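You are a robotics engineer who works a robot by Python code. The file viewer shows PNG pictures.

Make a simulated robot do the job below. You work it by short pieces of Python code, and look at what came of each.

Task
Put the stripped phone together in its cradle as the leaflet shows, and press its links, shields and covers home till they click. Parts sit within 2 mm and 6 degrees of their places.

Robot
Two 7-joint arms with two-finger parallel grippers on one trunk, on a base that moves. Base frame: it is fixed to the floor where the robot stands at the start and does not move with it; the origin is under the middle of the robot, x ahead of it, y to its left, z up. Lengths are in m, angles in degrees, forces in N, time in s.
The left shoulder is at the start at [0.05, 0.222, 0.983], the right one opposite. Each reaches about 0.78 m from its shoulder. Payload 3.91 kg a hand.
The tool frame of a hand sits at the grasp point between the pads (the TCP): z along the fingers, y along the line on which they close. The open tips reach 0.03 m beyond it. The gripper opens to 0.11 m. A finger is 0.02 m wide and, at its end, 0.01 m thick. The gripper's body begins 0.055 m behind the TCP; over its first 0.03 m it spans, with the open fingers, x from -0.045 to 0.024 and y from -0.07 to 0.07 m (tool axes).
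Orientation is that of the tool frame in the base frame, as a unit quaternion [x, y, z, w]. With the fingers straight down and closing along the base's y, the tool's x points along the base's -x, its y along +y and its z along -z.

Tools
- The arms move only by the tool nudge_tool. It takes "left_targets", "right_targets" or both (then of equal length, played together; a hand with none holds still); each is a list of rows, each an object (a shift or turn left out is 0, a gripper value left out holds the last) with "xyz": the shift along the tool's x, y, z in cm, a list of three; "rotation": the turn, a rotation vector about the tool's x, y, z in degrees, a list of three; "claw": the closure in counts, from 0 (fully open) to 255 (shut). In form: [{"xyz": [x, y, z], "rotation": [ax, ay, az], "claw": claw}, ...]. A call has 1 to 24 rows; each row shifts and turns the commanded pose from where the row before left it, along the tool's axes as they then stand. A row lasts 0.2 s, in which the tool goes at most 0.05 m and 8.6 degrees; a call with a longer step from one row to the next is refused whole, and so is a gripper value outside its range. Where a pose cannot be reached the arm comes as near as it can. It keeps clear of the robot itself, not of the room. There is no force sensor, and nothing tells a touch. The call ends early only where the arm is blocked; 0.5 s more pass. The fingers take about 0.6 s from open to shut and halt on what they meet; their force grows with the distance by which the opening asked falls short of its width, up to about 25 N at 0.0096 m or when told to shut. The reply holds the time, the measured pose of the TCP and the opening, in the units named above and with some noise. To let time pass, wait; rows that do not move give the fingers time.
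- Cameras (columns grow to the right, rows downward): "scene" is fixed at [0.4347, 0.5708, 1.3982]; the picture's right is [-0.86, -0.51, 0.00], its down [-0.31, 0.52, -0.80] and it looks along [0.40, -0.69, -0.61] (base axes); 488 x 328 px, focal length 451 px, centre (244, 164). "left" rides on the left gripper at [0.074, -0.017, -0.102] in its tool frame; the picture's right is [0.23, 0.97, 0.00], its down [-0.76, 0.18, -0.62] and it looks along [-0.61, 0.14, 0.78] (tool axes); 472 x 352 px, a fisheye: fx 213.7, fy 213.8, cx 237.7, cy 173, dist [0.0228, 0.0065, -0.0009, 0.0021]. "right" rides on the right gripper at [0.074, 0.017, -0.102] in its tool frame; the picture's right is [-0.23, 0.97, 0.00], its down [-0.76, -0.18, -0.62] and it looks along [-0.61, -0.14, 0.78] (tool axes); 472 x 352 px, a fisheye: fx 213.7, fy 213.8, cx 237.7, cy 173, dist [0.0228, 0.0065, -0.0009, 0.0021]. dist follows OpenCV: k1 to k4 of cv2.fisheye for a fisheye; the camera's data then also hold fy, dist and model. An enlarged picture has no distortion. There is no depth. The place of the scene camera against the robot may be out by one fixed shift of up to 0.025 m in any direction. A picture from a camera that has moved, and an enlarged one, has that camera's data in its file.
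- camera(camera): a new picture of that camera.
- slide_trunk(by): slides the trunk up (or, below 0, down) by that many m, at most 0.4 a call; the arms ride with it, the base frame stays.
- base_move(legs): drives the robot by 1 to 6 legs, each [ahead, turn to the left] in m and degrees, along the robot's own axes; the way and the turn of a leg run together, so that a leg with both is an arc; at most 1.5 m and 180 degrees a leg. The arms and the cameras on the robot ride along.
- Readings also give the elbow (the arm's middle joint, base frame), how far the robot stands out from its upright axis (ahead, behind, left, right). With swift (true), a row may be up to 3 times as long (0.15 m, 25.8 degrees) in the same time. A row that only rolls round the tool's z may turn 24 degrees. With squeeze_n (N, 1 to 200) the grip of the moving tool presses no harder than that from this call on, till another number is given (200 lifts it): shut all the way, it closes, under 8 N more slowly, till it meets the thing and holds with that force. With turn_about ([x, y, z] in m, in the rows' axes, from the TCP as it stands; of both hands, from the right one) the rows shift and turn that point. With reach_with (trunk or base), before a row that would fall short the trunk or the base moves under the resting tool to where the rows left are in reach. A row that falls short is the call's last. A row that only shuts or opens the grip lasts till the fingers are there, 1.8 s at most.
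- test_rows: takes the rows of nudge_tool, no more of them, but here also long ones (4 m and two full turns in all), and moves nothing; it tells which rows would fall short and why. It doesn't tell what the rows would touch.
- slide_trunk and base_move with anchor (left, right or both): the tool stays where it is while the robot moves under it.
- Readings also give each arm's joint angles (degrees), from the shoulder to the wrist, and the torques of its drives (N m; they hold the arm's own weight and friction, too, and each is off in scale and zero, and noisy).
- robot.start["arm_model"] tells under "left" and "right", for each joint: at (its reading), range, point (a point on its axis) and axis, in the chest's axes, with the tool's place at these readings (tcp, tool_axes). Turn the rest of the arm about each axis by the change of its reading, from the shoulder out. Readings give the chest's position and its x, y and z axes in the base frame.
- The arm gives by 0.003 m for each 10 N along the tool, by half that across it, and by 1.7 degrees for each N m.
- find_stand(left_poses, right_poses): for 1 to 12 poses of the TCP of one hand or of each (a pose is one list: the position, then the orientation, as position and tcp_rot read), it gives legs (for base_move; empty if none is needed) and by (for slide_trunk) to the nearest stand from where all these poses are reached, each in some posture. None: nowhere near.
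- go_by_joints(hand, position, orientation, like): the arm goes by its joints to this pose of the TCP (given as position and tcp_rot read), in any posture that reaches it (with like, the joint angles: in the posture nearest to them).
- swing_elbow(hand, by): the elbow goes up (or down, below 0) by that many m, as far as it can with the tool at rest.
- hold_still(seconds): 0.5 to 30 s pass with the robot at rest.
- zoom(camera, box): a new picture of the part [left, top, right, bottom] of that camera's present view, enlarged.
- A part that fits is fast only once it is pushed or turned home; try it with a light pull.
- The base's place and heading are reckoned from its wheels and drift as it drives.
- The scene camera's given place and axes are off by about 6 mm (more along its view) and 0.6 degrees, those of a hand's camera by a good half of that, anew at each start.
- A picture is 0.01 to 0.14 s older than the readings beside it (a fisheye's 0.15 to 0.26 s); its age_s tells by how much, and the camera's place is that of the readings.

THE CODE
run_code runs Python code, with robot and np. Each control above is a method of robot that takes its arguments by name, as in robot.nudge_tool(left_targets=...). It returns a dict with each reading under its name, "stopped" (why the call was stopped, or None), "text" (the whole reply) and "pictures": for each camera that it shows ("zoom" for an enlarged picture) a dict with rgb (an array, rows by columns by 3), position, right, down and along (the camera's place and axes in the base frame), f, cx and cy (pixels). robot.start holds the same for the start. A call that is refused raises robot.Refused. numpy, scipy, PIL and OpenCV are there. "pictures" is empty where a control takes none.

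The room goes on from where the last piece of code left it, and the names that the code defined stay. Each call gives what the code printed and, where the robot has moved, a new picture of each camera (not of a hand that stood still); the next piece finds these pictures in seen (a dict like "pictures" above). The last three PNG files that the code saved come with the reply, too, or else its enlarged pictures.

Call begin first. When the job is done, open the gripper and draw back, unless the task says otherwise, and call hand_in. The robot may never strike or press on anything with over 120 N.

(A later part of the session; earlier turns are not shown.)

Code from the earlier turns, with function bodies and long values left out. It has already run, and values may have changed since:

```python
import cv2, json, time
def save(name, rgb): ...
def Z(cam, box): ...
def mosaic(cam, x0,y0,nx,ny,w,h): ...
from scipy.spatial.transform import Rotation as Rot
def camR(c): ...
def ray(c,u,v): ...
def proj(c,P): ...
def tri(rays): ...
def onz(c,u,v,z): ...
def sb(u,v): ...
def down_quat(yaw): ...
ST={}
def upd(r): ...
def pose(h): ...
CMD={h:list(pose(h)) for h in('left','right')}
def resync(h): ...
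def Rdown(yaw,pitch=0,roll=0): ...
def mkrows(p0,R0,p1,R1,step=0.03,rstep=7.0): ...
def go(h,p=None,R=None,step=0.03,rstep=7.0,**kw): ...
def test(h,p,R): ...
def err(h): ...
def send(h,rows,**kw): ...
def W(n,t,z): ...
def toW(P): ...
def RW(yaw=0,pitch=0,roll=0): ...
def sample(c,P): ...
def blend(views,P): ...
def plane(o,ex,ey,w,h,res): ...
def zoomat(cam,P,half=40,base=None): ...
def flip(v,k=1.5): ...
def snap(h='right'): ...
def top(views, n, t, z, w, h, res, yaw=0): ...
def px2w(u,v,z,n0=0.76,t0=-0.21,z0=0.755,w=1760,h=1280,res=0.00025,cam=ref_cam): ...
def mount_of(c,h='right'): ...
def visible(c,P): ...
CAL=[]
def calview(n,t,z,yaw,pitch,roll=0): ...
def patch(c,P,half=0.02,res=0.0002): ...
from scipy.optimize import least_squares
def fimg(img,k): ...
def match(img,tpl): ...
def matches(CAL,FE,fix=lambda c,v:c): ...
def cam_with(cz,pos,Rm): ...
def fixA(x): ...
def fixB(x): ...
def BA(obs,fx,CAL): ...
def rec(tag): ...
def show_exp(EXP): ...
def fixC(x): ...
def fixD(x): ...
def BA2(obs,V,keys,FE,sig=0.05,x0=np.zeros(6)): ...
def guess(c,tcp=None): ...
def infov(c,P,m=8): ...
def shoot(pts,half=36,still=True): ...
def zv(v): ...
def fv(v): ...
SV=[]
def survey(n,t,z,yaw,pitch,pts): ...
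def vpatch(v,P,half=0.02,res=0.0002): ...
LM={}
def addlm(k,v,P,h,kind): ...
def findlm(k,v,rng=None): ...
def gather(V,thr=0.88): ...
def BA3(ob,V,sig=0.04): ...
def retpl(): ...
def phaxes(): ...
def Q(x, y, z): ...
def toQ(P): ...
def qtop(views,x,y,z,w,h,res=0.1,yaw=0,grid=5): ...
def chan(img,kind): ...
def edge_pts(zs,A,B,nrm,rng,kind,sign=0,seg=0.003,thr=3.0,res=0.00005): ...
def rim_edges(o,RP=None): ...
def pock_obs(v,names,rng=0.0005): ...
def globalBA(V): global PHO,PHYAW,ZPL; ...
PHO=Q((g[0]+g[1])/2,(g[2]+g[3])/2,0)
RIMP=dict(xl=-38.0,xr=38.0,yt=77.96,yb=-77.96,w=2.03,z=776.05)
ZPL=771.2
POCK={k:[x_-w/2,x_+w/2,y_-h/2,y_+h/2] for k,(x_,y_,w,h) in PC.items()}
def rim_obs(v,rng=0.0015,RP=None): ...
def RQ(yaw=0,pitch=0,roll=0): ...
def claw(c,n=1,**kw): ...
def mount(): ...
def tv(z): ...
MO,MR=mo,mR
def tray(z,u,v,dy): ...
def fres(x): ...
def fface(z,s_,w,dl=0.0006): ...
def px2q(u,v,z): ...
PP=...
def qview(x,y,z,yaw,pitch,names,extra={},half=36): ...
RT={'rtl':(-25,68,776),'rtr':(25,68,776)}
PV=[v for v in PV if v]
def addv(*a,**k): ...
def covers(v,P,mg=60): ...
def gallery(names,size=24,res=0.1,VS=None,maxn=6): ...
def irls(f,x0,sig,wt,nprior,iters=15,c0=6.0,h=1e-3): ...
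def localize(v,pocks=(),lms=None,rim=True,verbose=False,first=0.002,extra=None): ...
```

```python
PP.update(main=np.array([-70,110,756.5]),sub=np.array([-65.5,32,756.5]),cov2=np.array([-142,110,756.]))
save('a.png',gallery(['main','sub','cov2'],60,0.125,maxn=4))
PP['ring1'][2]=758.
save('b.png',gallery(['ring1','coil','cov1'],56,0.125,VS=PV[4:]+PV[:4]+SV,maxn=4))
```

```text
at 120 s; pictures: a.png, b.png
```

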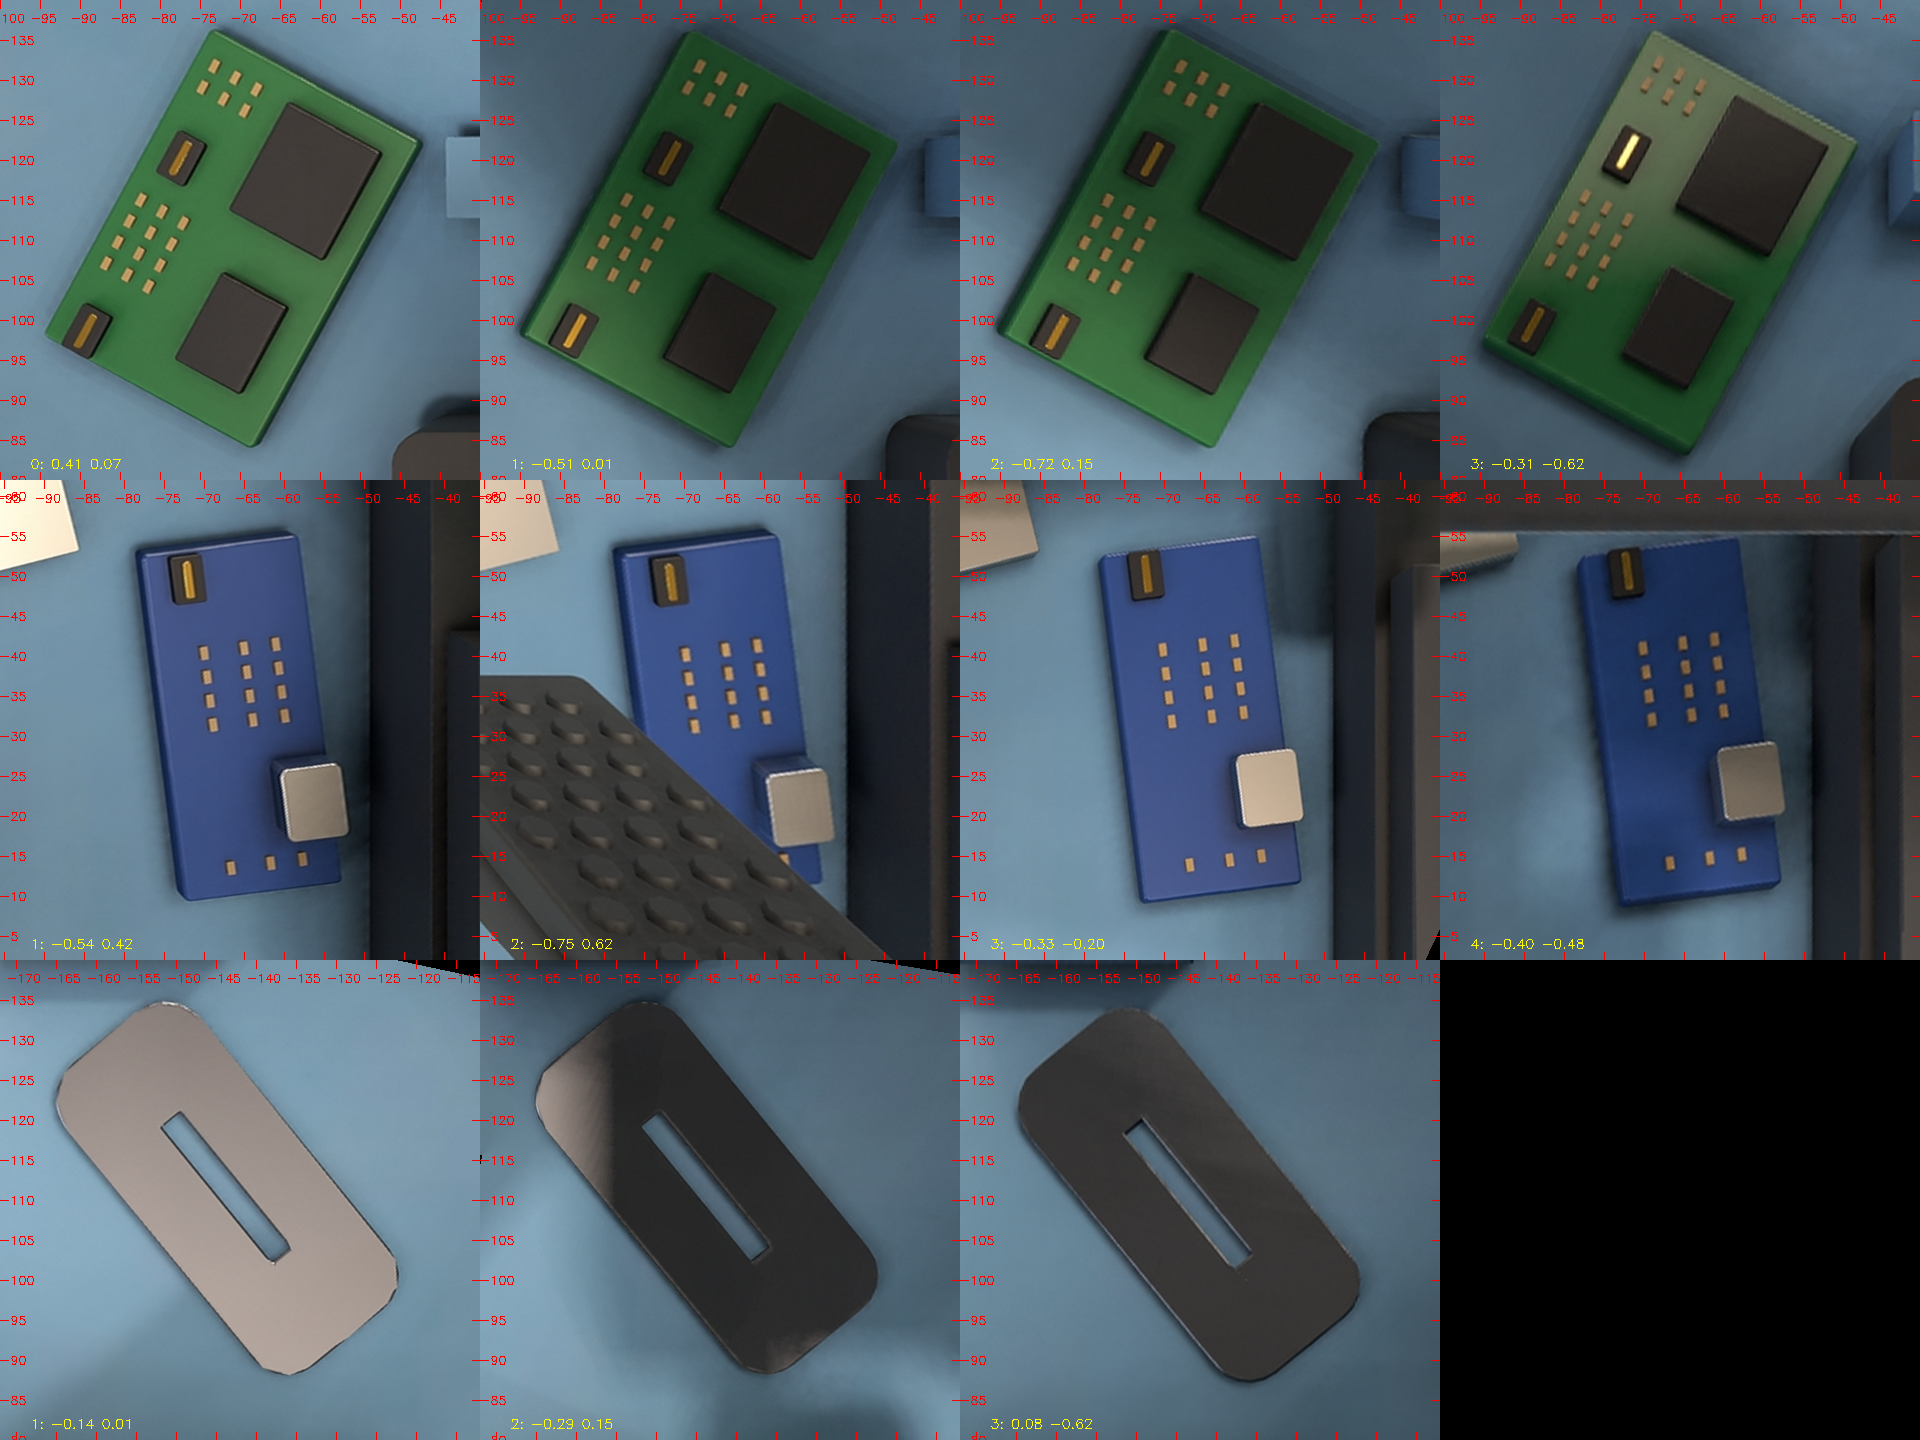

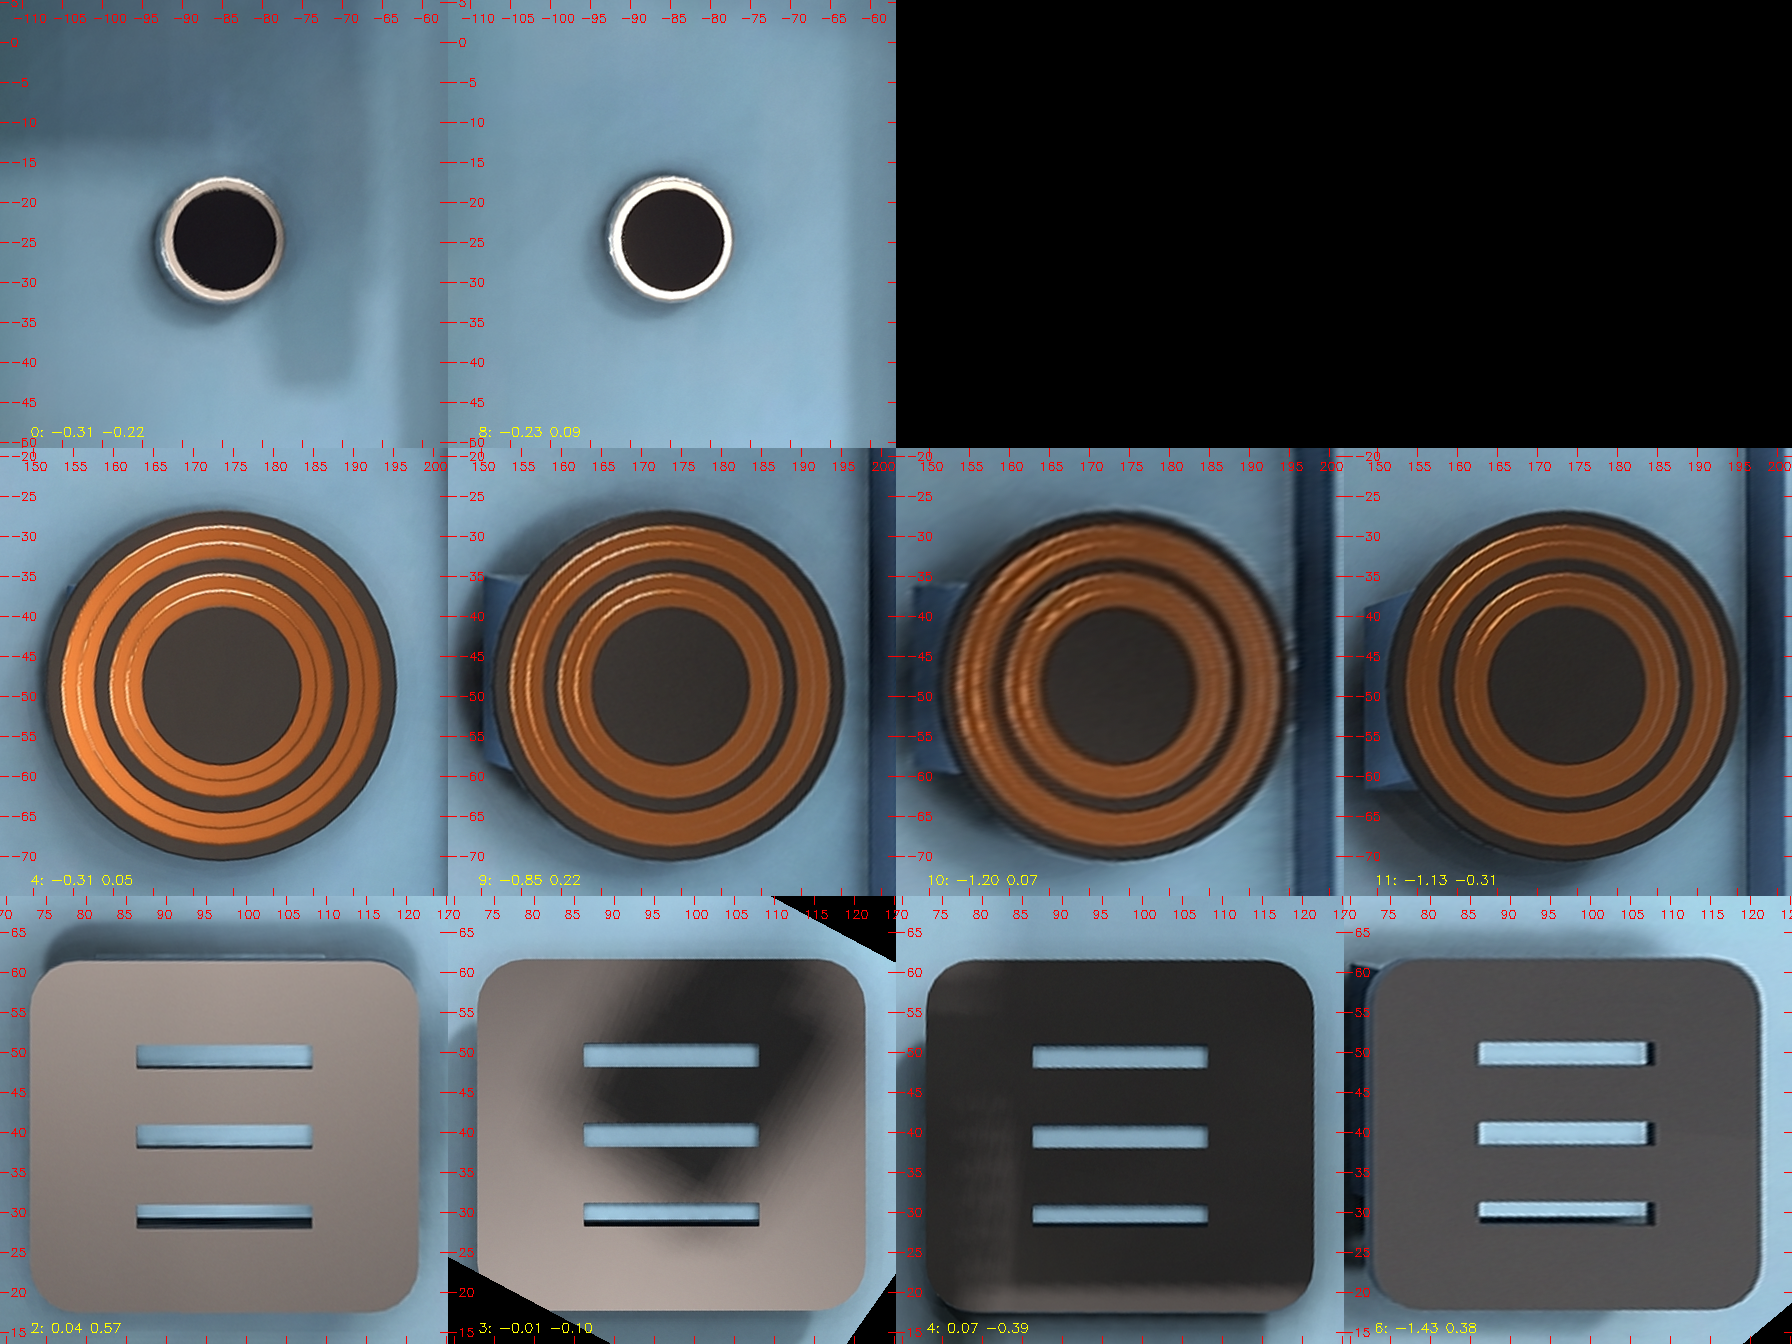

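```python
def fimg(img,k):
    f=img.astype(np.float32)
    if k in('gb','bb','link','coil'): g=f[...,0]-(f[...,2] if k!='gb' else f[...,1])
    elif k=='blue': g=chan(img,'blue')
    elif k=='green': g=chan(img,'green')
    else: g=f.mean(2)
    return g-cv2.GaussianBlur(g,(0,0),12)
def newlm(k,q,h,kind,VS):
    P=Q(*q); vs=[v for v in VS if covers(v,P,70) and v.get('sd',[0,0,0])[2]<0.3]
    vs.sort(key=lambda v:np.hypot(*(v['o']-P)[:2])/(v['o']-P)[2])
    addlm(k,vs[0],P,h,kind); L=LM[k]
    for it in range(3):
        rs=[(v,findlm(k,v,15)) for v in vs]; rs=[(v,r) for v,r in rs if r and r[1]>0.85]
        if len(rs)<2: print(k,'too few'); del LM[k]; return
        L['P'],e=tri([(v['o'],v['R']@r[0]) for v,r in rs])
        v=L['ref']; d=v['R']@L['d']; Pp=v['o']+d*(L['P'][2]-v['o'][2])/d[2]; L['tpl']=fimg(vpatch(v,Pp),kind)[100-h:100+h,100-h:100+h]
    print(k,np.round(toQ(L['P']),2),np.round(np.array(e)*1000,2),[round(r[1],2) for _,r in rs])
AV=PV+SV+CAL
newlm('spk',(93.7,158,759),42,'lum',AV)
newlm('cov1',(97.3,44.5,761.7),65,'blue',AV)
newlm('cov2',(-143.8,111.5,755.8),60,'blue',AV)
newlm('holes',(-177,54,762.4),70,'green',AV)
newlm('flex',(168,70,762),30,'link',AV)
newlm('red',(-8.8,180.7,759),18,'gb',AV)
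localize(PV[6],verbose=True)
def rect_edges(q,w,h,yaw):
    a=np.radians(yaw); ex=np.array([np.cos(a),np.sin(a)]); ey=np.array([-np.sin(a),np.cos(a)]); c=np.array(q[:2])
    return [(c+n*dn,n,t,dt) for n,dn,t,dt in((-ex,w/2,ey,h/2),(ex,w/2,ey,h/2),(-ey,h/2,ex,w/2),(ey,h/2,ex,w/2))]
def fit_rect(VS,q,w,h,yaw,kind='blue',sign=1,mg=1.2,free=(1,1,1,1,1,1),rngs=(1.0,0.5,0.3),minside=-0.03,zb=None):
    x=np.array([q[0],q[1],q[2],w,h,yaw],float); rt,up=phaxes(); x00=x.copy()
    for rng in rngs:
        ob=[]
        for v in VS:
            if not covers(v,Q(*x[:3]),20): continue
            o=toQ(v['o']); zs=zv(v)
            for j,(c,n,t,dt) in enumerate(rect_edges(x,*x[3:])):
                side=-(o[:2]-c)@n/(o[2]-x[2]); zz=x[2]; top_=1
                if side<minside:
                    if zb is None: continue
                    zz=zb; top_=0
                for Pq,s,g in edge_pts(zs,Q(*(c-t*(dt-mg)),zz),Q(*(c+t*(dt-mg)),zz),rt*n[0]+up*n[1],rng/1000,kind,sign,seg=0.002,thr=1.5):
                    ob.append((j,o,toQ(Pq)-o,top_))
        if len(ob)<4: print('few'); return x
        J=np.array([o[0] for o in ob]);O=np.array([o[1] for o in ob]);D=np.array([o[2] for o in ob]);T=np.array([o[3] for o in ob])
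        def f(y):
            X=O+D*((np.where(T,y[2],zb or 0)-O[:,2])/D[:,2])[:,None]; E=rect_edges(y,*y[3:6]); C=np.array([e[0] for e in E]); N=np.array([e[1] for e in E])
            return np.r_[((X[:,:2]-C[J])*N[J]).sum(1),(y-x00)/np.where(np.array(free)>0,np.array(free)*[3,3,1,1,1,5],1e-3)]
        x,cov=irls(f,x,0.1,0.6,6)
    r=f(x)[:-6]; print('x %.2f y %.2f z %.2f w %.2f h %.2f yaw %.2f'%tuple(x),'sd',np.round(np.sqrt(np.diag(cov)),2),'n',np.bincount(J,minlength=4),'med %.3f'%np.median(np.abs(r)))
    return x
PR={}
for k,a in dict(cam1=((79,95.2,759.8),14.7,14.7,-30),cam2=((134.7,156.4,759.7),12.7,12.7,-9),red=((-8.8,180.6,759),8.7,8.7,33),ear=((14.4,181.5,759),17.7,8.7,60),spk=((93.8,162.2,759),18.7,20.7,0),
   sh1=((165,177.5,757),17.5,15.8,-34),sh2=((-94.5,57.3,757),14.7,11.7,14),main=((-71,110.2,756.5),43.7,29.7,-61-0+0),cov2=((-143.8,111.5,755.8),48.5,22,-51),cov1=((97.3,39.6,761.7),48.5,44,0)).items():
    if k=='main': a=((-71,110.2,756.5),43.7,29.7,-119)
    print(k,end=' '); PR[k]=fit_rect(PV+SV,*a,mg=6 if k.startswith('cov') else 1.2)
```

```text
spk [ 93.72 158.01 759.1 ] [0.05 0.06 0.08 0.05 0.15] [0.99, 0.88, 0.9, 0.85, 0.85]
cov1 [ 97.31  44.48 761.75] [0.04 0.05 0.08] [0.99, 0.96, 0.9]
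cov2 [-143.69  111.41  755.26] [0.05 0.02 0.06] [0.99, 0.96, 0.97]
holes [-176.99   54.6   763.9 ] [0.13 0.13] [0.96, 0.87]
flex [168.44  70.35 760.91] [0.08 0.08] [1.0, 0.99]
red [ -8.79 180.71 758.72] [0.04 0.04 0.01] [1.0, 0.99, 0.97]
shift [ 0.12  1.53 -0.18] sd [0.14 0.15 0.1 ] edges  lm {'link': 0.0, 'cov1': 0.02, 'flex': 0.5}
cam1 x 79.49 y 94.82 z 758.68 w 14.85 h 14.91 yaw -29.22 sd [0.03 0.03 0.06 0.07 0.06 0.29] n [18 30 18 36] med 0.057
cam2 x 136.31 y 156.47 z 758.81 w 12.79 h 12.76 yaw -10.04 sd [0.49 0.1  0.09 0.99 0.1  0.62] n [ 0 15  5 15] med 0.071
red x -8.72 y 180.85 z 758.36 w 8.71 h 8.96 yaw 32.72 sd [0.42 0.27 0.08 0.99 0.11 1.02] n [ 0 15  6  9] med 0.034
ear x 14.58 y 181.66 z 758.33 w 17.71 h 8.75 yaw 59.08 sd [0.26 0.43 0.07 0.99 0.07 0.31] n [ 0 18 14 42] med 0.060
spk x 93.63 y 162.20 z 758.55 w 18.59 h 20.71 yaw 0.05 sd [0.02 0.03 0.04 0.05 0.06 0.18] n [18 54 16 53] med 0.039
sh1 x 164.67 y 177.60 z 756.45 w 17.96 h 15.79 yaw -34.00 sd [0.28 0.42 0.14 0.11 0.99 0.44] n [ 6  6  0 15] med 0.009
sh2 x -94.17 y 57.04 z 756.49 w 14.96 h 11.92 yaw 14.21 sd [0.04 0.03 0.1  0.14 0.1  0.36] n [16 13 18 31] med 0.040
main x -70.86 y 110.13 z 756.45 w 43.79 h 29.72 yaw -118.79 sd [0.02 0.02 0.07 0.06 0.08 0.08] n [64 42 60 35] med 0.059
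cov2 x -143.68 y 111.38 z 754.80 w 48.49 h 22.27 yaw -50.81 sd [0.05 0.04 0.14 0.12 0.14 0.13] n [10 10  5 54] med 0.041
cov1 x 97.15 y 39.62 z 761.67 w 48.55 h 43.81 yaw -0.01 sd [0.02 0.02 0.03 0.04 0.05 0.08] n [44 60 49 36] med 0.057
at 120 s; pictures: none, as the robot has not moved
```

```python
for k in ('flex','holes','red'): LM.pop(k,None)
localize(PV[6],verbose=True)
TIP=np.array([0.0001,-0.00018,0.0295])
def tool_of(v):
    Rt=v['R']@MR.T; return v['o']-Rt@MO, Rt
def tipq(v):
    p,Rt=tool_of(v); return toQ(p+Rt@TIP)
def angs(v):
    p,Rt=tool_of(v); rt,up=phaxes(); B=np.array([rt,up,[0,0,1]]); M=B@Rt   # tool axes in phone frame
    yaw=np.degrees(np.arctan2(M[0,0],-M[1,0]))
    return np.array([yaw,np.degrees(np.arcsin(M[2,0])),np.degrees(np.arcsin(M[2,1]))])  # yaw, rise of tool x, rise of tool y
def occluded(p,Rt,P,w,held=None):
    a=MO; b=Rt.T@(P-p); s=np.linspace(0,1,200)[:,None]; X=a+(b-a)*s
    fin=(np.abs(X[:,0])<0.016)&(np.abs(X[:,1])>w/2-0.004)&(np.abs(X[:,1])<w/2+0.02)&(X[:,2]<0.032)&(X[:,2]>-0.06)
    body=(X[:,0]<0.034)&(X[:,0]>-0.05)&(np.abs(X[:,1])<0.08)&(X[:,2]<-0.05)
    return fin.any() or body.any()
CAND=[(-30,70,776),(30,70,776),(-34,25,776),(34,25,776),(-34,-25,776),(34,-25,776),(-30,-70,776),(30,-70,776)]
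EMPTY=list(POCK)
def look(targets={},n=3,half=36,verbose=False,cands=None,pocks=None,lms=None,loc=True,rim=True,extra=None):
    upd(robot.hold_still(seconds=0.5))
    c=snap(); o,R=guess(c,pose('right')[0]); cg=cam_with(c,o,R); v=dict(c=c,zs={},pose=pose('right'),cmd=[CMD['right'][0].copy(),CMD['right'][1]],o=o,R=R,width=ST['right_width'])
    p,Rt=tool_of(v)
    for k,q in targets.items():
        P=p+Rt@TIP if q is None else Q(*q)
        v['zs'][k]=zoomat('right',P,half,cg)
    C=[Q(*q) for q in (CAND if cands is None else cands)]+[L['P'] for k,L in LM.items() if lms is None or k in lms]
    C=[P for P in C if infov(cg,P,20) and not occluded(p,Rt,P,v['width'])]
    have=[p+Rt@TIP] ; 
    for i in range(n):
        if not C: break
        def score(P):
            d=np.linalg.norm(P-o); sp=min(np.linalg.norm((P-h)[:2]) for h in have)
            return min(sp,0.075)/d**2*((o-P)[2]/d)
        j=int(np.argmax([score(P) for P in C])); P=C.pop(j); have.append(P)
        v['zs']['a%d'%i]=zoomat('right',P,36,cg)
    if loc: localize(v,pocks=EMPTY if pocks is None else pocks,lms=lms,verbose=verbose,rim=rim,extra=extra)
    v['tip']=tipq(v); v['ang']=angs(v); v['ctip']=toQ(CMD['right'][0]+CMD['right'][1].apply(TIP))
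    print('tip',np.round(v['tip'],2),'ang',np.round(v['ang'],2),'off',np.round(v['tip']-v['ctip'],2),'sd',np.round(v.get('sd',0),2),'w %.1f'%(v['width']*1000))
    return v
def gotip(q,R=None,step=0.03,**kw):
    R=CMD['right'][1] if R is None else R
    return go('right',Q(*q)-R.apply(TIP),R,step=step,**kw)
def ctip(): return toQ(CMD['right'][0]+CMD['right'][1].apply(TIP))
def dtip(dx=0,dy=0,dz=0,step=0.03,**kw): return gotip(ctip()+[dx,dy,dz],step=step,**kw)
def correct(v,q,R=None,step=0.005):
    p,Rt=tool_of(v); Rn=CMD['right'][1]
    if R is not None: Rn=R*Rot.from_matrix(Rt).inv()*Rn
    return gotip(ctip()+np.array(q)-v['tip'],Rn,step=step)
def opening(mm,**kw): return claw(np.clip(round(255*(1-mm/110.)),0,255),**kw)
opening(20)
gotip((45,115,800),RQ(0)); gotip((45,115,760))
v=look(verbose=True); correct(v,(45,115,757),RQ(0))
v=look(verbose=True)
for i in range(7):
    dtip(dz=-0.6); v=look(); print(ST['right_joint torques'])
```

```text
shift [ 0.09  1.53 -0.14] sd [0.14 0.15 0.12] edges  lm {'link': 0.01, 'cov1': 0.01}
shift [0.35 0.99 0.04] sd [0.09 0.09 0.06] edges cam10:4/-0.03 cam11:4/0.03 cam12:2/-0.04 cam13:4/0.04 cam20:1/-0.03 cam21:2/0.03 ear1:2/-0.10 ear2:4/-0.07 ear3:4/0.00 l:6/0.04 r:5/-0.07 t:10/0.03 lm {'cov1': 0.06}
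tip [ 43.97 112.29 760.18] ang [-0.28 -0.34 -0.05] off [-1.03 -2.71  0.18] sd [0.09 0.09 0.06] w 19.7
shift [ 0.54  0.19 -0.68] sd [0.08 0.09 0.07] edges cam10:4/-0.03 cam11:4/0.03 cam12:4/-0.05 cam13:4/0.02 cam20:1/-0.04 cam21:2/0.02 ear1:1/-0.03 ear2:4/-0.04 ear3:4/0.03 l:6/0.05 r:5/-0.09 t:10/0.04 lm {'cov1': 0.1}
tip [ 44.99 115.36 756.54] ang [ 0.25  0.26 -0.2 ] off [-1.04 -2.35 -0.29] sd [0.08 0.09 0.07] w 19.7
tip [ 46.08 115.6  755.58] ang [ 0.23  0.17 -0.24] off [ 0.05 -2.1  -0.65] sd [0.08 0.09 0.07] w 19.7
[11.97, 0.19, 6.59, 0.25, -0.16, -0.02, 0.05]
tip [ 46.04 115.61 755.63] ang [ 0.22  0.16 -0.24] off [ 0.01 -2.1   0.01] sd [0.08 0.09 0.06] w 19.7
[11.89, -0.37, 6.5, 0.35, -0.14, -0.03, 0.05]
tip [ 46.   115.63 754.44] ang [ 0.25  0.31 -0.14] off [-0.03 -2.08 -0.59] sd [0.08 0.08 0.05] w 19.7
[11.7, -0.04, 6.52, 0.28, -0.07, -0.06, 0.05]
tip [ 45.92 115.63 754.39] ang [ 0.26  0.26 -0.1 ] off [-0.11 -2.08 -0.03] sd [0.08 0.08 0.05] w 19.6
[11.01, 0.04, 5.96, 0.73, -0.12, -0.14, 0.04]
tip [ 45.93 115.62 754.4 ] ang [ 0.25  0.25 -0.08] off [-0.1  -2.09  0.58] sd [0.08 0.08 0.05] w 19.6
[10.81, -0.26, 5.84, 0.61, -0.09, -0.07, 0.04]
tip [ 45.89 115.63 754.35] ang [ 0.25  0.21 -0.06] off [-0.15 -2.08  1.13] sd [0.08 0.08 0.05] w 19.9
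[10.19, -0.04, 5.49, 0.65, -0.14, -0.19, 0.02]
tip [ 46.06 115.67 754.54] ang [ 0.3   0.09 -0.01] off [ 0.03 -2.04  1.92] sd [0.08 0.08 0.05] w 20.1
[10.42, -0.17, 5.36, 0.24, -0.44, -0.12, 0.08]
at 131 s; pictures: scene, right, 593_zoom.png, 594_zoom.png, 595_zoom.png
```

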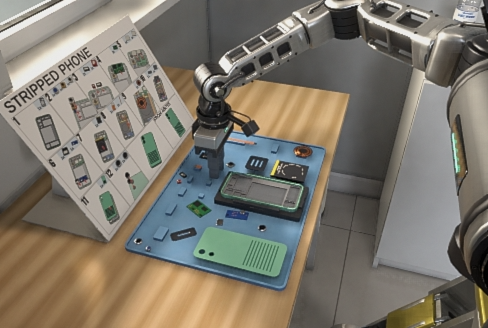

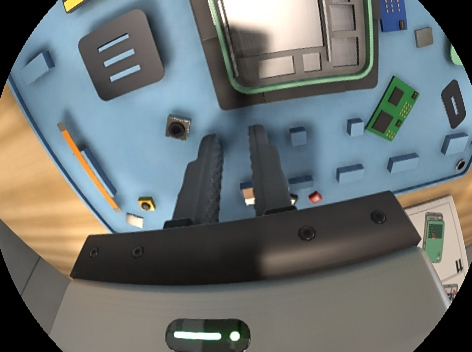

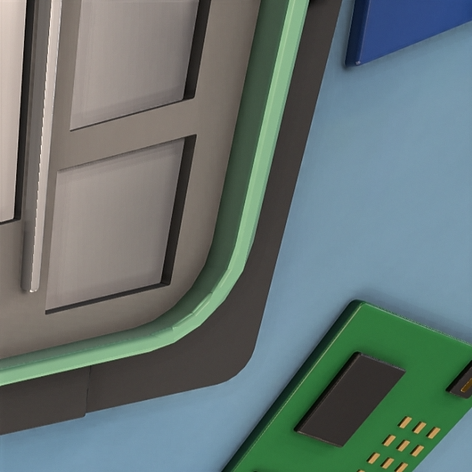

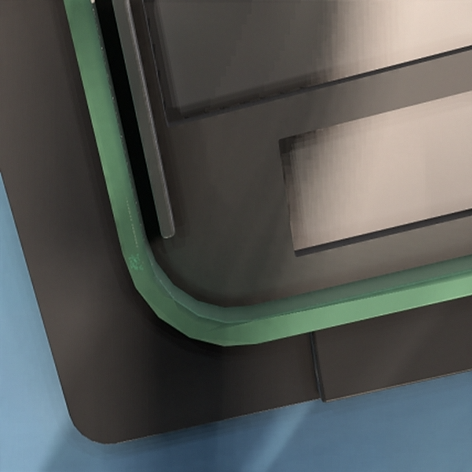

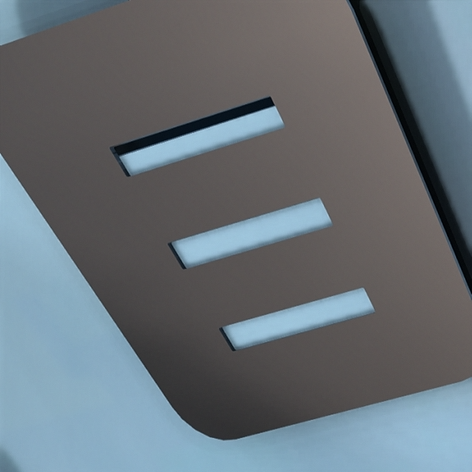

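```python
dtip(dz=4,step=0.004); gotip((45,115,800)); gotip((-10,50,800),RQ(0)); gotip((-10,50,785))
def lk(tag=''):
    print(tag,end=' '); v=look(n=3); return v
v=lk('start')
for i in range(5): dtip(dx=0.3); lk('x+.3')
for i in range(5): dtip(dx=-0.3); lk('x-.3')
for i in range(4): dtip(dy=0.3); lk('y+.3')
for i in range(4): dtip(dy=-0.3); lk('y-.3')
```

```text
start tip [ -8.42  46.97 783.09] ang [-0.23 -0.17  0.03] off [ 1.58 -3.03 -1.91] sd [0.14 0.11 0.1 ] w 20.0
x+.3 tip [ -8.33  47.04 783.44] ang [-0.24 -0.18  0.04] off [ 1.37 -2.96 -1.56] sd [0.14 0.11 0.1 ] w 20.0
x+.3 tip [ -8.35  47.35 783.51] ang [-0.27 -0.28 -0.08] off [ 1.05 -2.65 -1.49] sd [0.12 0.11 0.08] w 20.0
x+.3 tip [ -8.39  47.6  783.55] ang [-0.26 -0.3  -0.07] off [ 0.71 -2.4  -1.45] sd [0.14 0.11 0.11] w 20.0
x+.3 tip [ -7.74  47.86 783.62] ang [-0.26 -0.32  0.03] off [ 1.06 -2.14 -1.38] sd [0.14 0.11 0.11] w 20.0
x+.3 tip [ -7.88  47.8  783.55] ang [-0.24 -0.32  0.03] off [ 0.62 -2.2  -1.45] sd [0.14 0.11 0.11] w 20.0
x-.3 tip [ -7.84  47.81 783.59] ang [-0.24 -0.32  0.04] off [ 0.96 -2.19 -1.41] sd [0.14 0.11 0.11] w 20.0
x-.3 tip [ -8.88  47.52 783.6 ] ang [-0.23 -0.25 -0.03] off [ 0.22 -2.48 -1.4 ] sd [0.12 0.11 0.09] w 20.0
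x-.3 tip [ -8.86  47.55 783.64] ang [-0.23 -0.25 -0.03] off [ 0.54 -2.45 -1.36] sd [0.12 0.11 0.09] w 20.0
x-.3 tip [ -8.84  47.57 783.55] ang [-0.23 -0.25 -0.03] off [ 0.86 -2.43 -1.45] sd [0.12 0.11 0.08] w 20.0
x-.3 tip [ -8.84  47.57 783.56] ang [-0.23 -0.25 -0.03] off [ 1.16 -2.43 -1.44] sd [0.12 0.11 0.08] w 20.0
y+.3 tip [ -8.89  47.96 783.91] ang [-0.23 -0.24 -0.03] off [ 1.11 -2.34 -1.09] sd [0.12 0.11 0.08] w 20.0
y+.3 tip [ -9.1   48.93 783.91] ang [-0.26 -0.26  0.01] off [ 0.9  -1.67 -1.09] sd [0.12 0.11 0.08] w 20.0
y+.3 tip [ -9.54  49.86 783.78] ang [-0.24 -0.2   0.04] off [ 0.46 -1.04 -1.22] sd [0.1  0.11 0.07] w 20.0
y+.3 tip [ -9.47  49.86 783.86] ang [-0.25 -0.21  0.05] off [ 0.53 -1.34 -1.14] sd [0.1  0.11 0.07] w 20.0
y-.3 tip [-10.09  48.5  783.85] ang [-0.26 -0.25  0.06] off [-0.09 -2.4  -1.15] sd [0.14 0.11 0.11] w 20.0
y-.3 tip [-10.06  48.55 783.85] ang [-0.27 -0.25  0.05] off [-0.06 -2.05 -1.15] sd [0.14 0.11 0.11] w 20.0
y-.3 tip [-10.1   48.56 783.83] ang [-0.25 -0.25  0.06] off [-0.1  -1.74 -1.17] sd [0.14 0.11 0.11] w 20.0
y-.3 tip [ -9.79  47.53 783.89] ang [-0.26 -0.24  0.02] off [ 0.21 -2.47 -1.11] sd [0.14 0.11 0.11] w 20.0
at 150 s; pictures: scene, right, 711_zoom.png, 712_zoom.png, 713_zoom.png
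```

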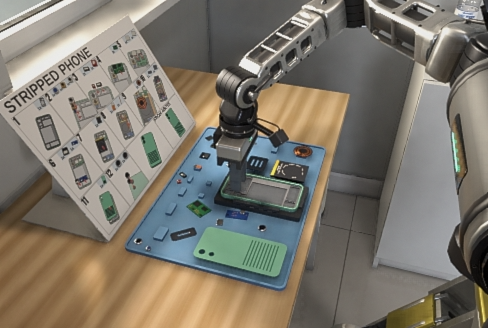

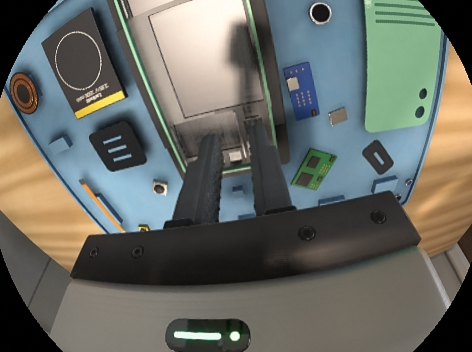

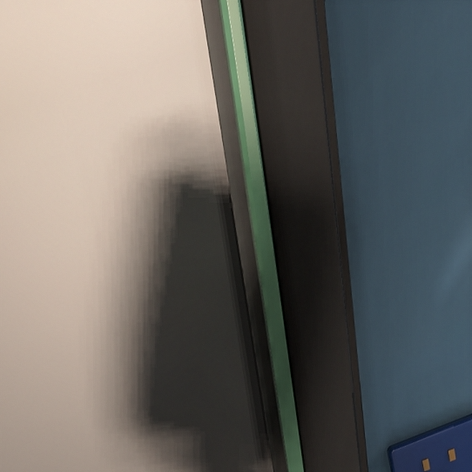

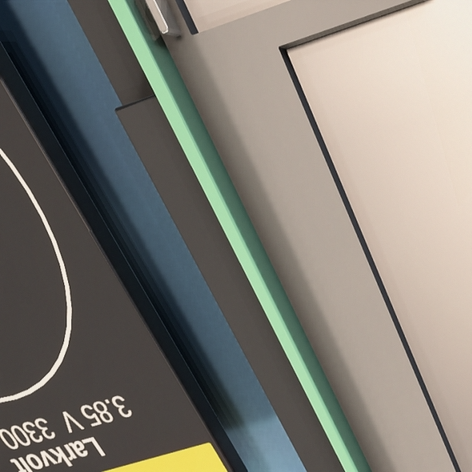

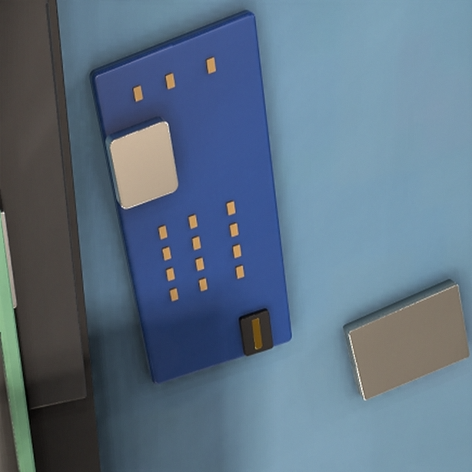

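```python
def path(pts,R=None,step=0.03,**kw):
    p0,R0=CMD['right']; R=R0 if R is None else R; rows=[]
    for q in pts:
        p=Q(*q[:3])-R.apply(TIP); rows+=mkrows(p0,R0,p,R,q[3] if len(q)>3 else step); p0,R0=p,R
    return send('right',rows,**kw)
q0=np.array([-10,50,785.])
for i in range(4):
    path([q0+[0,0,8],q0+[0,0,8],list(q0)+[0.002]]); lk('vert slow')
for i in range(3):
    path([q0+[0,0,8],q0+[0,0,8],list(q0)+[0.008]]); lk('vert fast')
for i in range(4):
    path([q0+[-4,-4,4],q0+[-4,-4,4],list(q0)+[0.002]]); lk('diag')
for i in range(4):
    q=q0+[0.3*(i+1),0,0]; path([q+[-4,-4,4],q+[-4,-4,4],list(q)+[0.002]]); lk('diag+')
```

```text
vert slow tip [ -9.36  47.27 784.37] ang [-0.27 -0.22  0.02] off [ 0.64 -2.73 -0.63] sd [0.14 0.11 0.11] w 20.0
vert slow tip [ -9.81  48.07 784.39] ang [-0.29 -0.22  0.06] off [ 0.19 -1.93 -0.61] sd [0.14 0.11 0.11] w 20.0
vert slow tip [ -9.83  48.01 783.89] ang [-0.29 -0.21  0.06] off [ 0.17 -1.99 -1.11] sd [0.14 0.11 0.11] w 20.0
vert slow tip [ -9.81  48.   783.95] ang [-0.29 -0.22  0.06] off [ 0.19 -2.   -1.05] sd [0.14 0.11 0.11] w 20.0
vert fast tip [ -9.05  47.91 784.06] ang [-0.27 -0.19 -0.07] off [ 0.95 -2.09 -0.94] sd [0.14 0.11 0.11] w 20.0
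vert fast tip [ -8.83  47.5  785.02] ang [-0.28 -0.31 -0.03] off [ 1.17 -2.5   0.02] sd [0.14 0.11 0.11] w 20.0
vert fast tip [ -9.02  47.91 784.01] ang [-0.23 -0.24  0.01] off [ 0.98 -2.09 -0.99] sd [0.14 0.11 0.11] w 20.0
diag tip [ -8.97  47.12 784.57] ang [-0.24 -0.31 -0.06] off [ 1.03 -2.88 -0.43] sd [0.12 0.11 0.09] w 20.0
diag tip [ -9.35  47.54 783.92] ang [-0.29 -0.22  0.04] off [ 0.65 -2.46 -1.08] sd [0.12 0.11 0.08] w 20.0
diag tip [-10.52  47.53 784.04] ang [-0.29 -0.21 -0.  ] off [-0.52 -2.47 -0.96] sd [0.14 0.11 0.12] w 20.0
diag tip [ -9.49  48.17 783.68] ang [-0.28 -0.21 -0.02] off [ 0.51 -1.83 -1.32] sd [0.14 0.11 0.11] w 20.0
diag+ tip [ -9.81  47.44 783.34] ang [-0.25 -0.17 -0.03] off [-0.11 -2.56 -1.66] sd [0.14 0.11 0.11] w 20.0
diag+ tip [ -8.84  47.2  783.96] ang [-0.25 -0.25  0.01] off [ 0.56 -2.8  -1.04] sd [0.12 0.11 0.08] w 20.0
diag+ tip [ -8.99  48.6  784.04] ang [-0.28 -0.14 -0.05] off [ 0.11 -1.4  -0.96] sd [0.12 0.11 0.09] w 20.0
diag+ tip [ -8.79  48.52 784.47] ang [-0.28 -0.14 -0.05] off [ 0.01 -1.48 -0.53] sd [0.12 0.11 0.09] w 20.0
at 179 s; pictures: scene, 802_zoom.png, 803_zoom.png, 804_zoom.png
```

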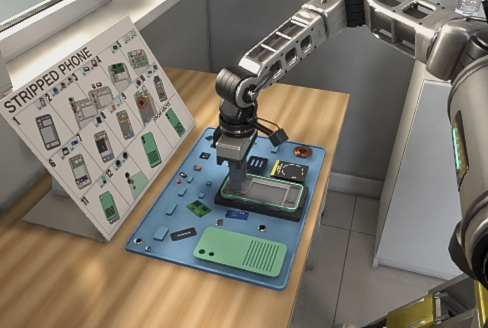

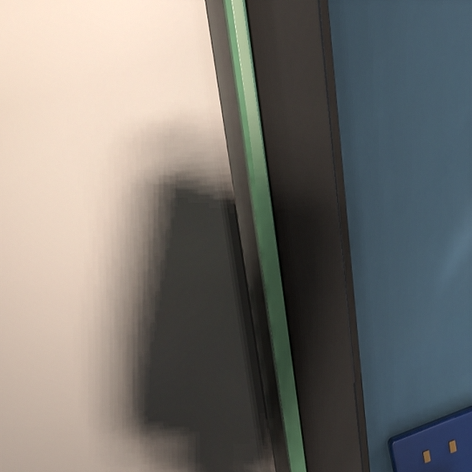

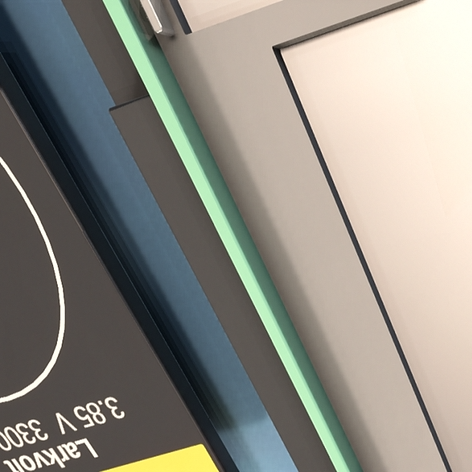

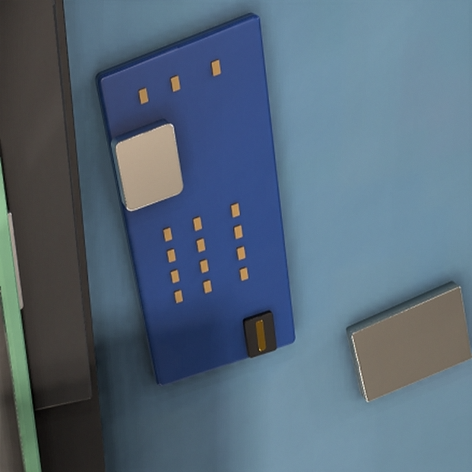

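```python
def wrist(dx,dy):
    # swing the tip by dx,dy (phone frame, mm) about the wrist centre
    p,R=CMD['right']; rt,up=phaxes(); c=p+R.apply([0,0,-0.19]); r=p+R.apply(TIP)-c
    d=(rt*dx+up*dy)/1000; w=np.cross(r,d)/(r@r); dR=Rot.from_rotvec(w)
    return go('right',c+dR.apply(p-c),dR*R)
opening(26); lk('claw'); opening(20); lk('claw'); opening(26); lk('claw')
for i in range(4): wrist(0.2,0); lk('wx+.2'); print(ST['right_joint angles'])
for i in range(4): wrist(-0.2,0); lk('wx-.2'); print(ST['right_joint angles'])
for i in range(4): wrist(0,0.2); lk('wy+.2'); print(ST['right_joint angles'])
for i in range(4): wrist(0,-0.2); lk('wy-.2'); print(ST['right_joint angles'])
```

```text
claw tip [ -8.33  48.46 784.54] ang [-0.26 -0.21  0.1 ] off [ 0.47 -1.54 -0.46] sd [0.14 0.11 0.11] w 25.9
claw tip [ -8.35  48.49 784.54] ang [-0.26 -0.21  0.1 ] off [ 0.45 -1.51 -0.46] sd [0.14 0.11 0.11] w 20.1
claw tip [ -8.31  48.52 784.5 ] ang [-0.25 -0.21  0.11] off [ 0.49 -1.48 -0.5 ] sd [0.14 0.11 0.11] w 26.0
wx+.2 tip [ -8.3   48.46 784.6 ] ang [-0.28 -0.21  0.1 ] off [ 0.3  -1.54 -0.4 ] sd [0.15 0.11 0.12] w 26.0
[96.3, 46.6, -114.0, 104.7, -90.8, 70.0, -121.7]
wx+.2 tip [ -8.33  48.5  784.51] ang [-0.26 -0.21  0.1 ] off [ 0.07 -1.5  -0.49] sd [0.14 0.11 0.11] w 26.0
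[96.3, 46.6, -114.0, 104.7, -90.8, 70.0, -121.7]
wx+.2 tip [ -8.06  47.5  784.51] ang [-0.25 -0.24  0.01] off [ 0.14 -2.5  -0.49] sd [0.14 0.11 0.11] w 26.0
[96.4, 46.7, -114.0, 105.0, -90.9, 70.0, -121.6]
wx+.2 tip [ -8.06  47.58 784.5 ] ang [-0.25 -0.24  0.01] off [-0.06 -2.42 -0.5 ] sd [0.14 0.11 0.11] w 26.0
[96.4, 46.7, -114.0, 105.0, -90.9, 70.0, -121.6]
wx-.2 tip [ -7.61  48.49 783.94] ang [-0.21 -0.23  0.06] off [ 0.59 -1.51 -1.07] sd [0.14 0.11 0.11] w 26.0
[96.3, 46.7, -114.0, 104.7, -90.9, 70.0, -121.8]
wx-.2 tip [ -7.49  48.51 783.97] ang [-0.23 -0.23  0.06] off [ 0.91 -1.49 -1.03] sd [0.14 0.11 0.11] w 26.0
[96.3, 46.7, -114.0, 104.7, -90.9, 70.0, -121.8]
wx-.2 tip [ -8.44  48.08 784.06] ang [-0.27 -0.25  0.07] off [ 0.16 -1.92 -0.94] sd [0.14 0.11 0.11] w 26.0
[96.2, 46.6, -114.0, 104.8, -90.9, 70.0, -121.6]
wx-.2 tip [ -8.41  48.1  784.1 ] ang [-0.28 -0.25  0.07] off [ 0.39 -1.9  -0.9 ] sd [0.14 0.11 0.11] w 26.0
[96.2, 46.6, -114.0, 104.8, -90.9, 70.0, -121.6]
wy+.2 tip [ -8.37  48.1  784.14] ang [-0.29 -0.25  0.08] off [ 0.43 -2.1  -0.86] sd [0.14 0.11 0.11] w 26.0
[96.2, 46.6, -114.0, 104.8, -90.9, 70.0, -121.6]
wy+.2 tip [ -8.36  48.05 784.09] ang [-0.3  -0.25  0.07] off [ 0.44 -2.35 -0.91] sd [0.14 0.11 0.11] w 26.0
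[96.2, 46.6, -114.0, 104.8, -90.9, 70.0, -121.6]
wy+.2 tip [ -8.39  48.09 784.11] ang [-0.29 -0.25  0.07] off [ 0.41 -2.51 -0.89] sd [0.14 0.11 0.11] w 26.0
[96.2, 46.6, -114.0, 104.8, -90.9, 70.0, -121.6]
wy+.2 tip [ -8.39  48.09 784.12] ang [-0.29 -0.25  0.08] off [ 0.41 -2.71 -0.88] sd [0.14 0.11 0.11] w 26.0
[96.2, 46.6, -114.0, 104.8, -90.9, 70.0, -121.6]
wy-.2 tip [ -8.37  48.07 784.07] ang [-0.29 -0.25  0.07] off [ 0.43 -2.53 -0.93] sd [0.14 0.11 0.11] w 26.0
[96.2, 46.6, -114.0, 104.8, -90.9, 70.0, -121.6]
wy-.2 tip [ -8.39  48.11 784.08] ang [-0.29 -0.25  0.07] off [ 0.41 -2.29 -0.92] sd [0.14 0.11 0.11] w 26.0
[96.2, 46.6, -114.0, 104.8, -90.9, 70.0, -121.6]
wy-.2 tip [ -8.37  48.05 784.17] ang [-0.31 -0.25  0.07] off [ 0.43 -2.15 -0.83] sd [0.15 0.11 0.12] w 26.0
[96.2, 46.6, -114.0, 104.8, -90.9, 70.0, -121.6]
wy-.2 tip [ -8.4   48.1  784.11] ang [-0.29 -0.25  0.08] off [ 0.4  -1.9  -0.89] sd [0.14 0.11 0.11] w 26.0
[96.2, 46.6, -114.0, 104.8, -90.9, 70.0, -121.6]
at 195 s; pictures: scene, right, 917_zoom.png, 918_zoom.png, 919_zoom.png
```

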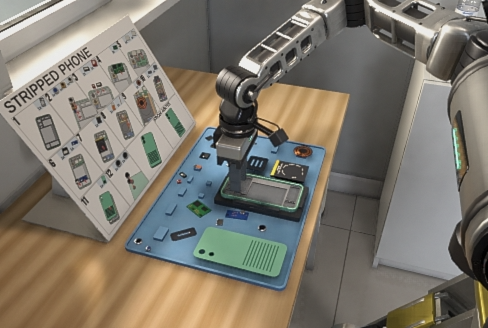

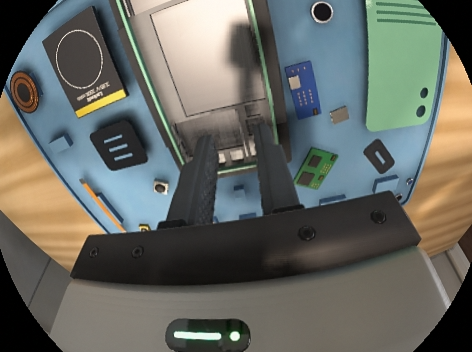

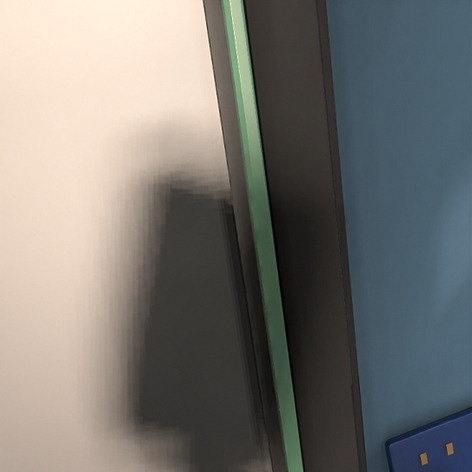

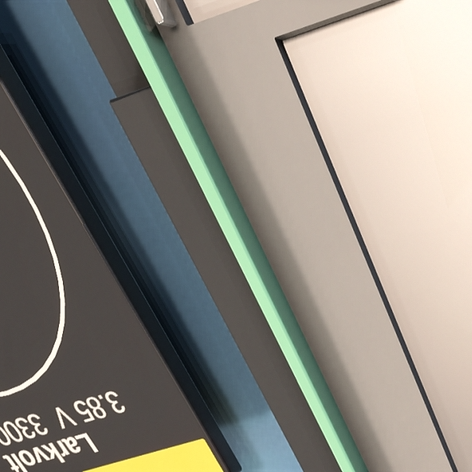

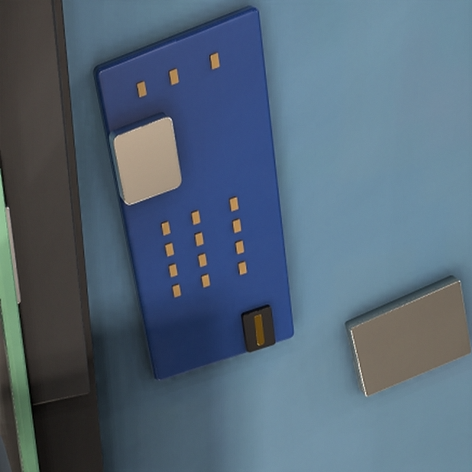

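```python
def bottom_z(VS,x,zb0=754.8):
    rt,up=phaxes(); out=[]
    for v in VS:
        if not covers(v,Q(*x[:3]),30): continue
        o=toQ(v['o'])
        for j,(c,n,t,dt) in enumerate(rect_edges(x,*x[3:])):
            tn=(o[:2]-c)@n/(o[2]-zb0)
            if tn>0.45:
                e=edge_pts(zv(v),Q(*(c-t*(dt-2)),zb0),Q(*(c+t*(dt-2)),zb0),rt*n[0]+up*n[1],0.001,'log',1,seg=0.002,thr=1.5)
                if len(e)>2: out.append((round(tn,2),round(zb0-np.median([a[1] for a in e])*1000/tn,2)))
    return out
PR['spk'][3:5]=18.7,20.7
print(bottom_z(PV,PR['spk']),bottom_z(PV,PR['main']))
gotip((0,77,790),RQ(0)); gotip((0,78,779.5))
for i in range(7):
    dtip(dz=-0.7); v=lk()
dtip(dz=10,step=0.005)
```

```text
[(np.float64(0.73), np.float64(754.42)), (np.float64(0.71), np.float64(754.19))] [(np.float64(0.61), np.float64(753.6)), (np.float64(0.57), np.float64(753.52)), (np.float64(0.95), np.float64(754.91))]
 tip [  0.59  76.31 777.65] ang [-0.27 -0.24  0.04] off [ 0.59 -1.69 -1.15] sd [0.1  0.09 0.06] w 26.0
 tip [  0.66  76.34 776.61] ang [-0.25 -0.21  0.03] off [ 0.66 -1.66 -1.49] sd [0.1  0.09 0.06] w 26.0
 tip [  0.54  76.31 776.65] ang [-0.25 -0.21  0.04] off [ 0.54 -1.69 -0.75] sd [0.1  0.09 0.06] w 26.0
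 tip [  0.55  76.32 776.35] ang [-0.25 -0.24  0.02] off [ 0.55 -1.68 -0.35] sd [0.1  0.09 0.06] w 26.0
 tip [  0.54  76.32 776.3 ] ang [-0.25 -0.27  0.03] off [ 0.54 -1.68  0.3 ] sd [0.1  0.09 0.06] w 26.0
 tip [  0.52  76.35 776.28] ang [-0.24 -0.27  0.03] off [ 0.52 -1.65  0.98] sd [0.1  0.09 0.06] w 26.0
 tip [  0.47  76.31 776.4 ] ang [-0.24 -0.42 -0.01] off [ 0.47 -1.69  1.8 ] sd [0.1  0.09 0.06] w 25.9
at 204 s; pictures: scene, right, 962_zoom.png, 963_zoom.png, 964_zoom.png
```

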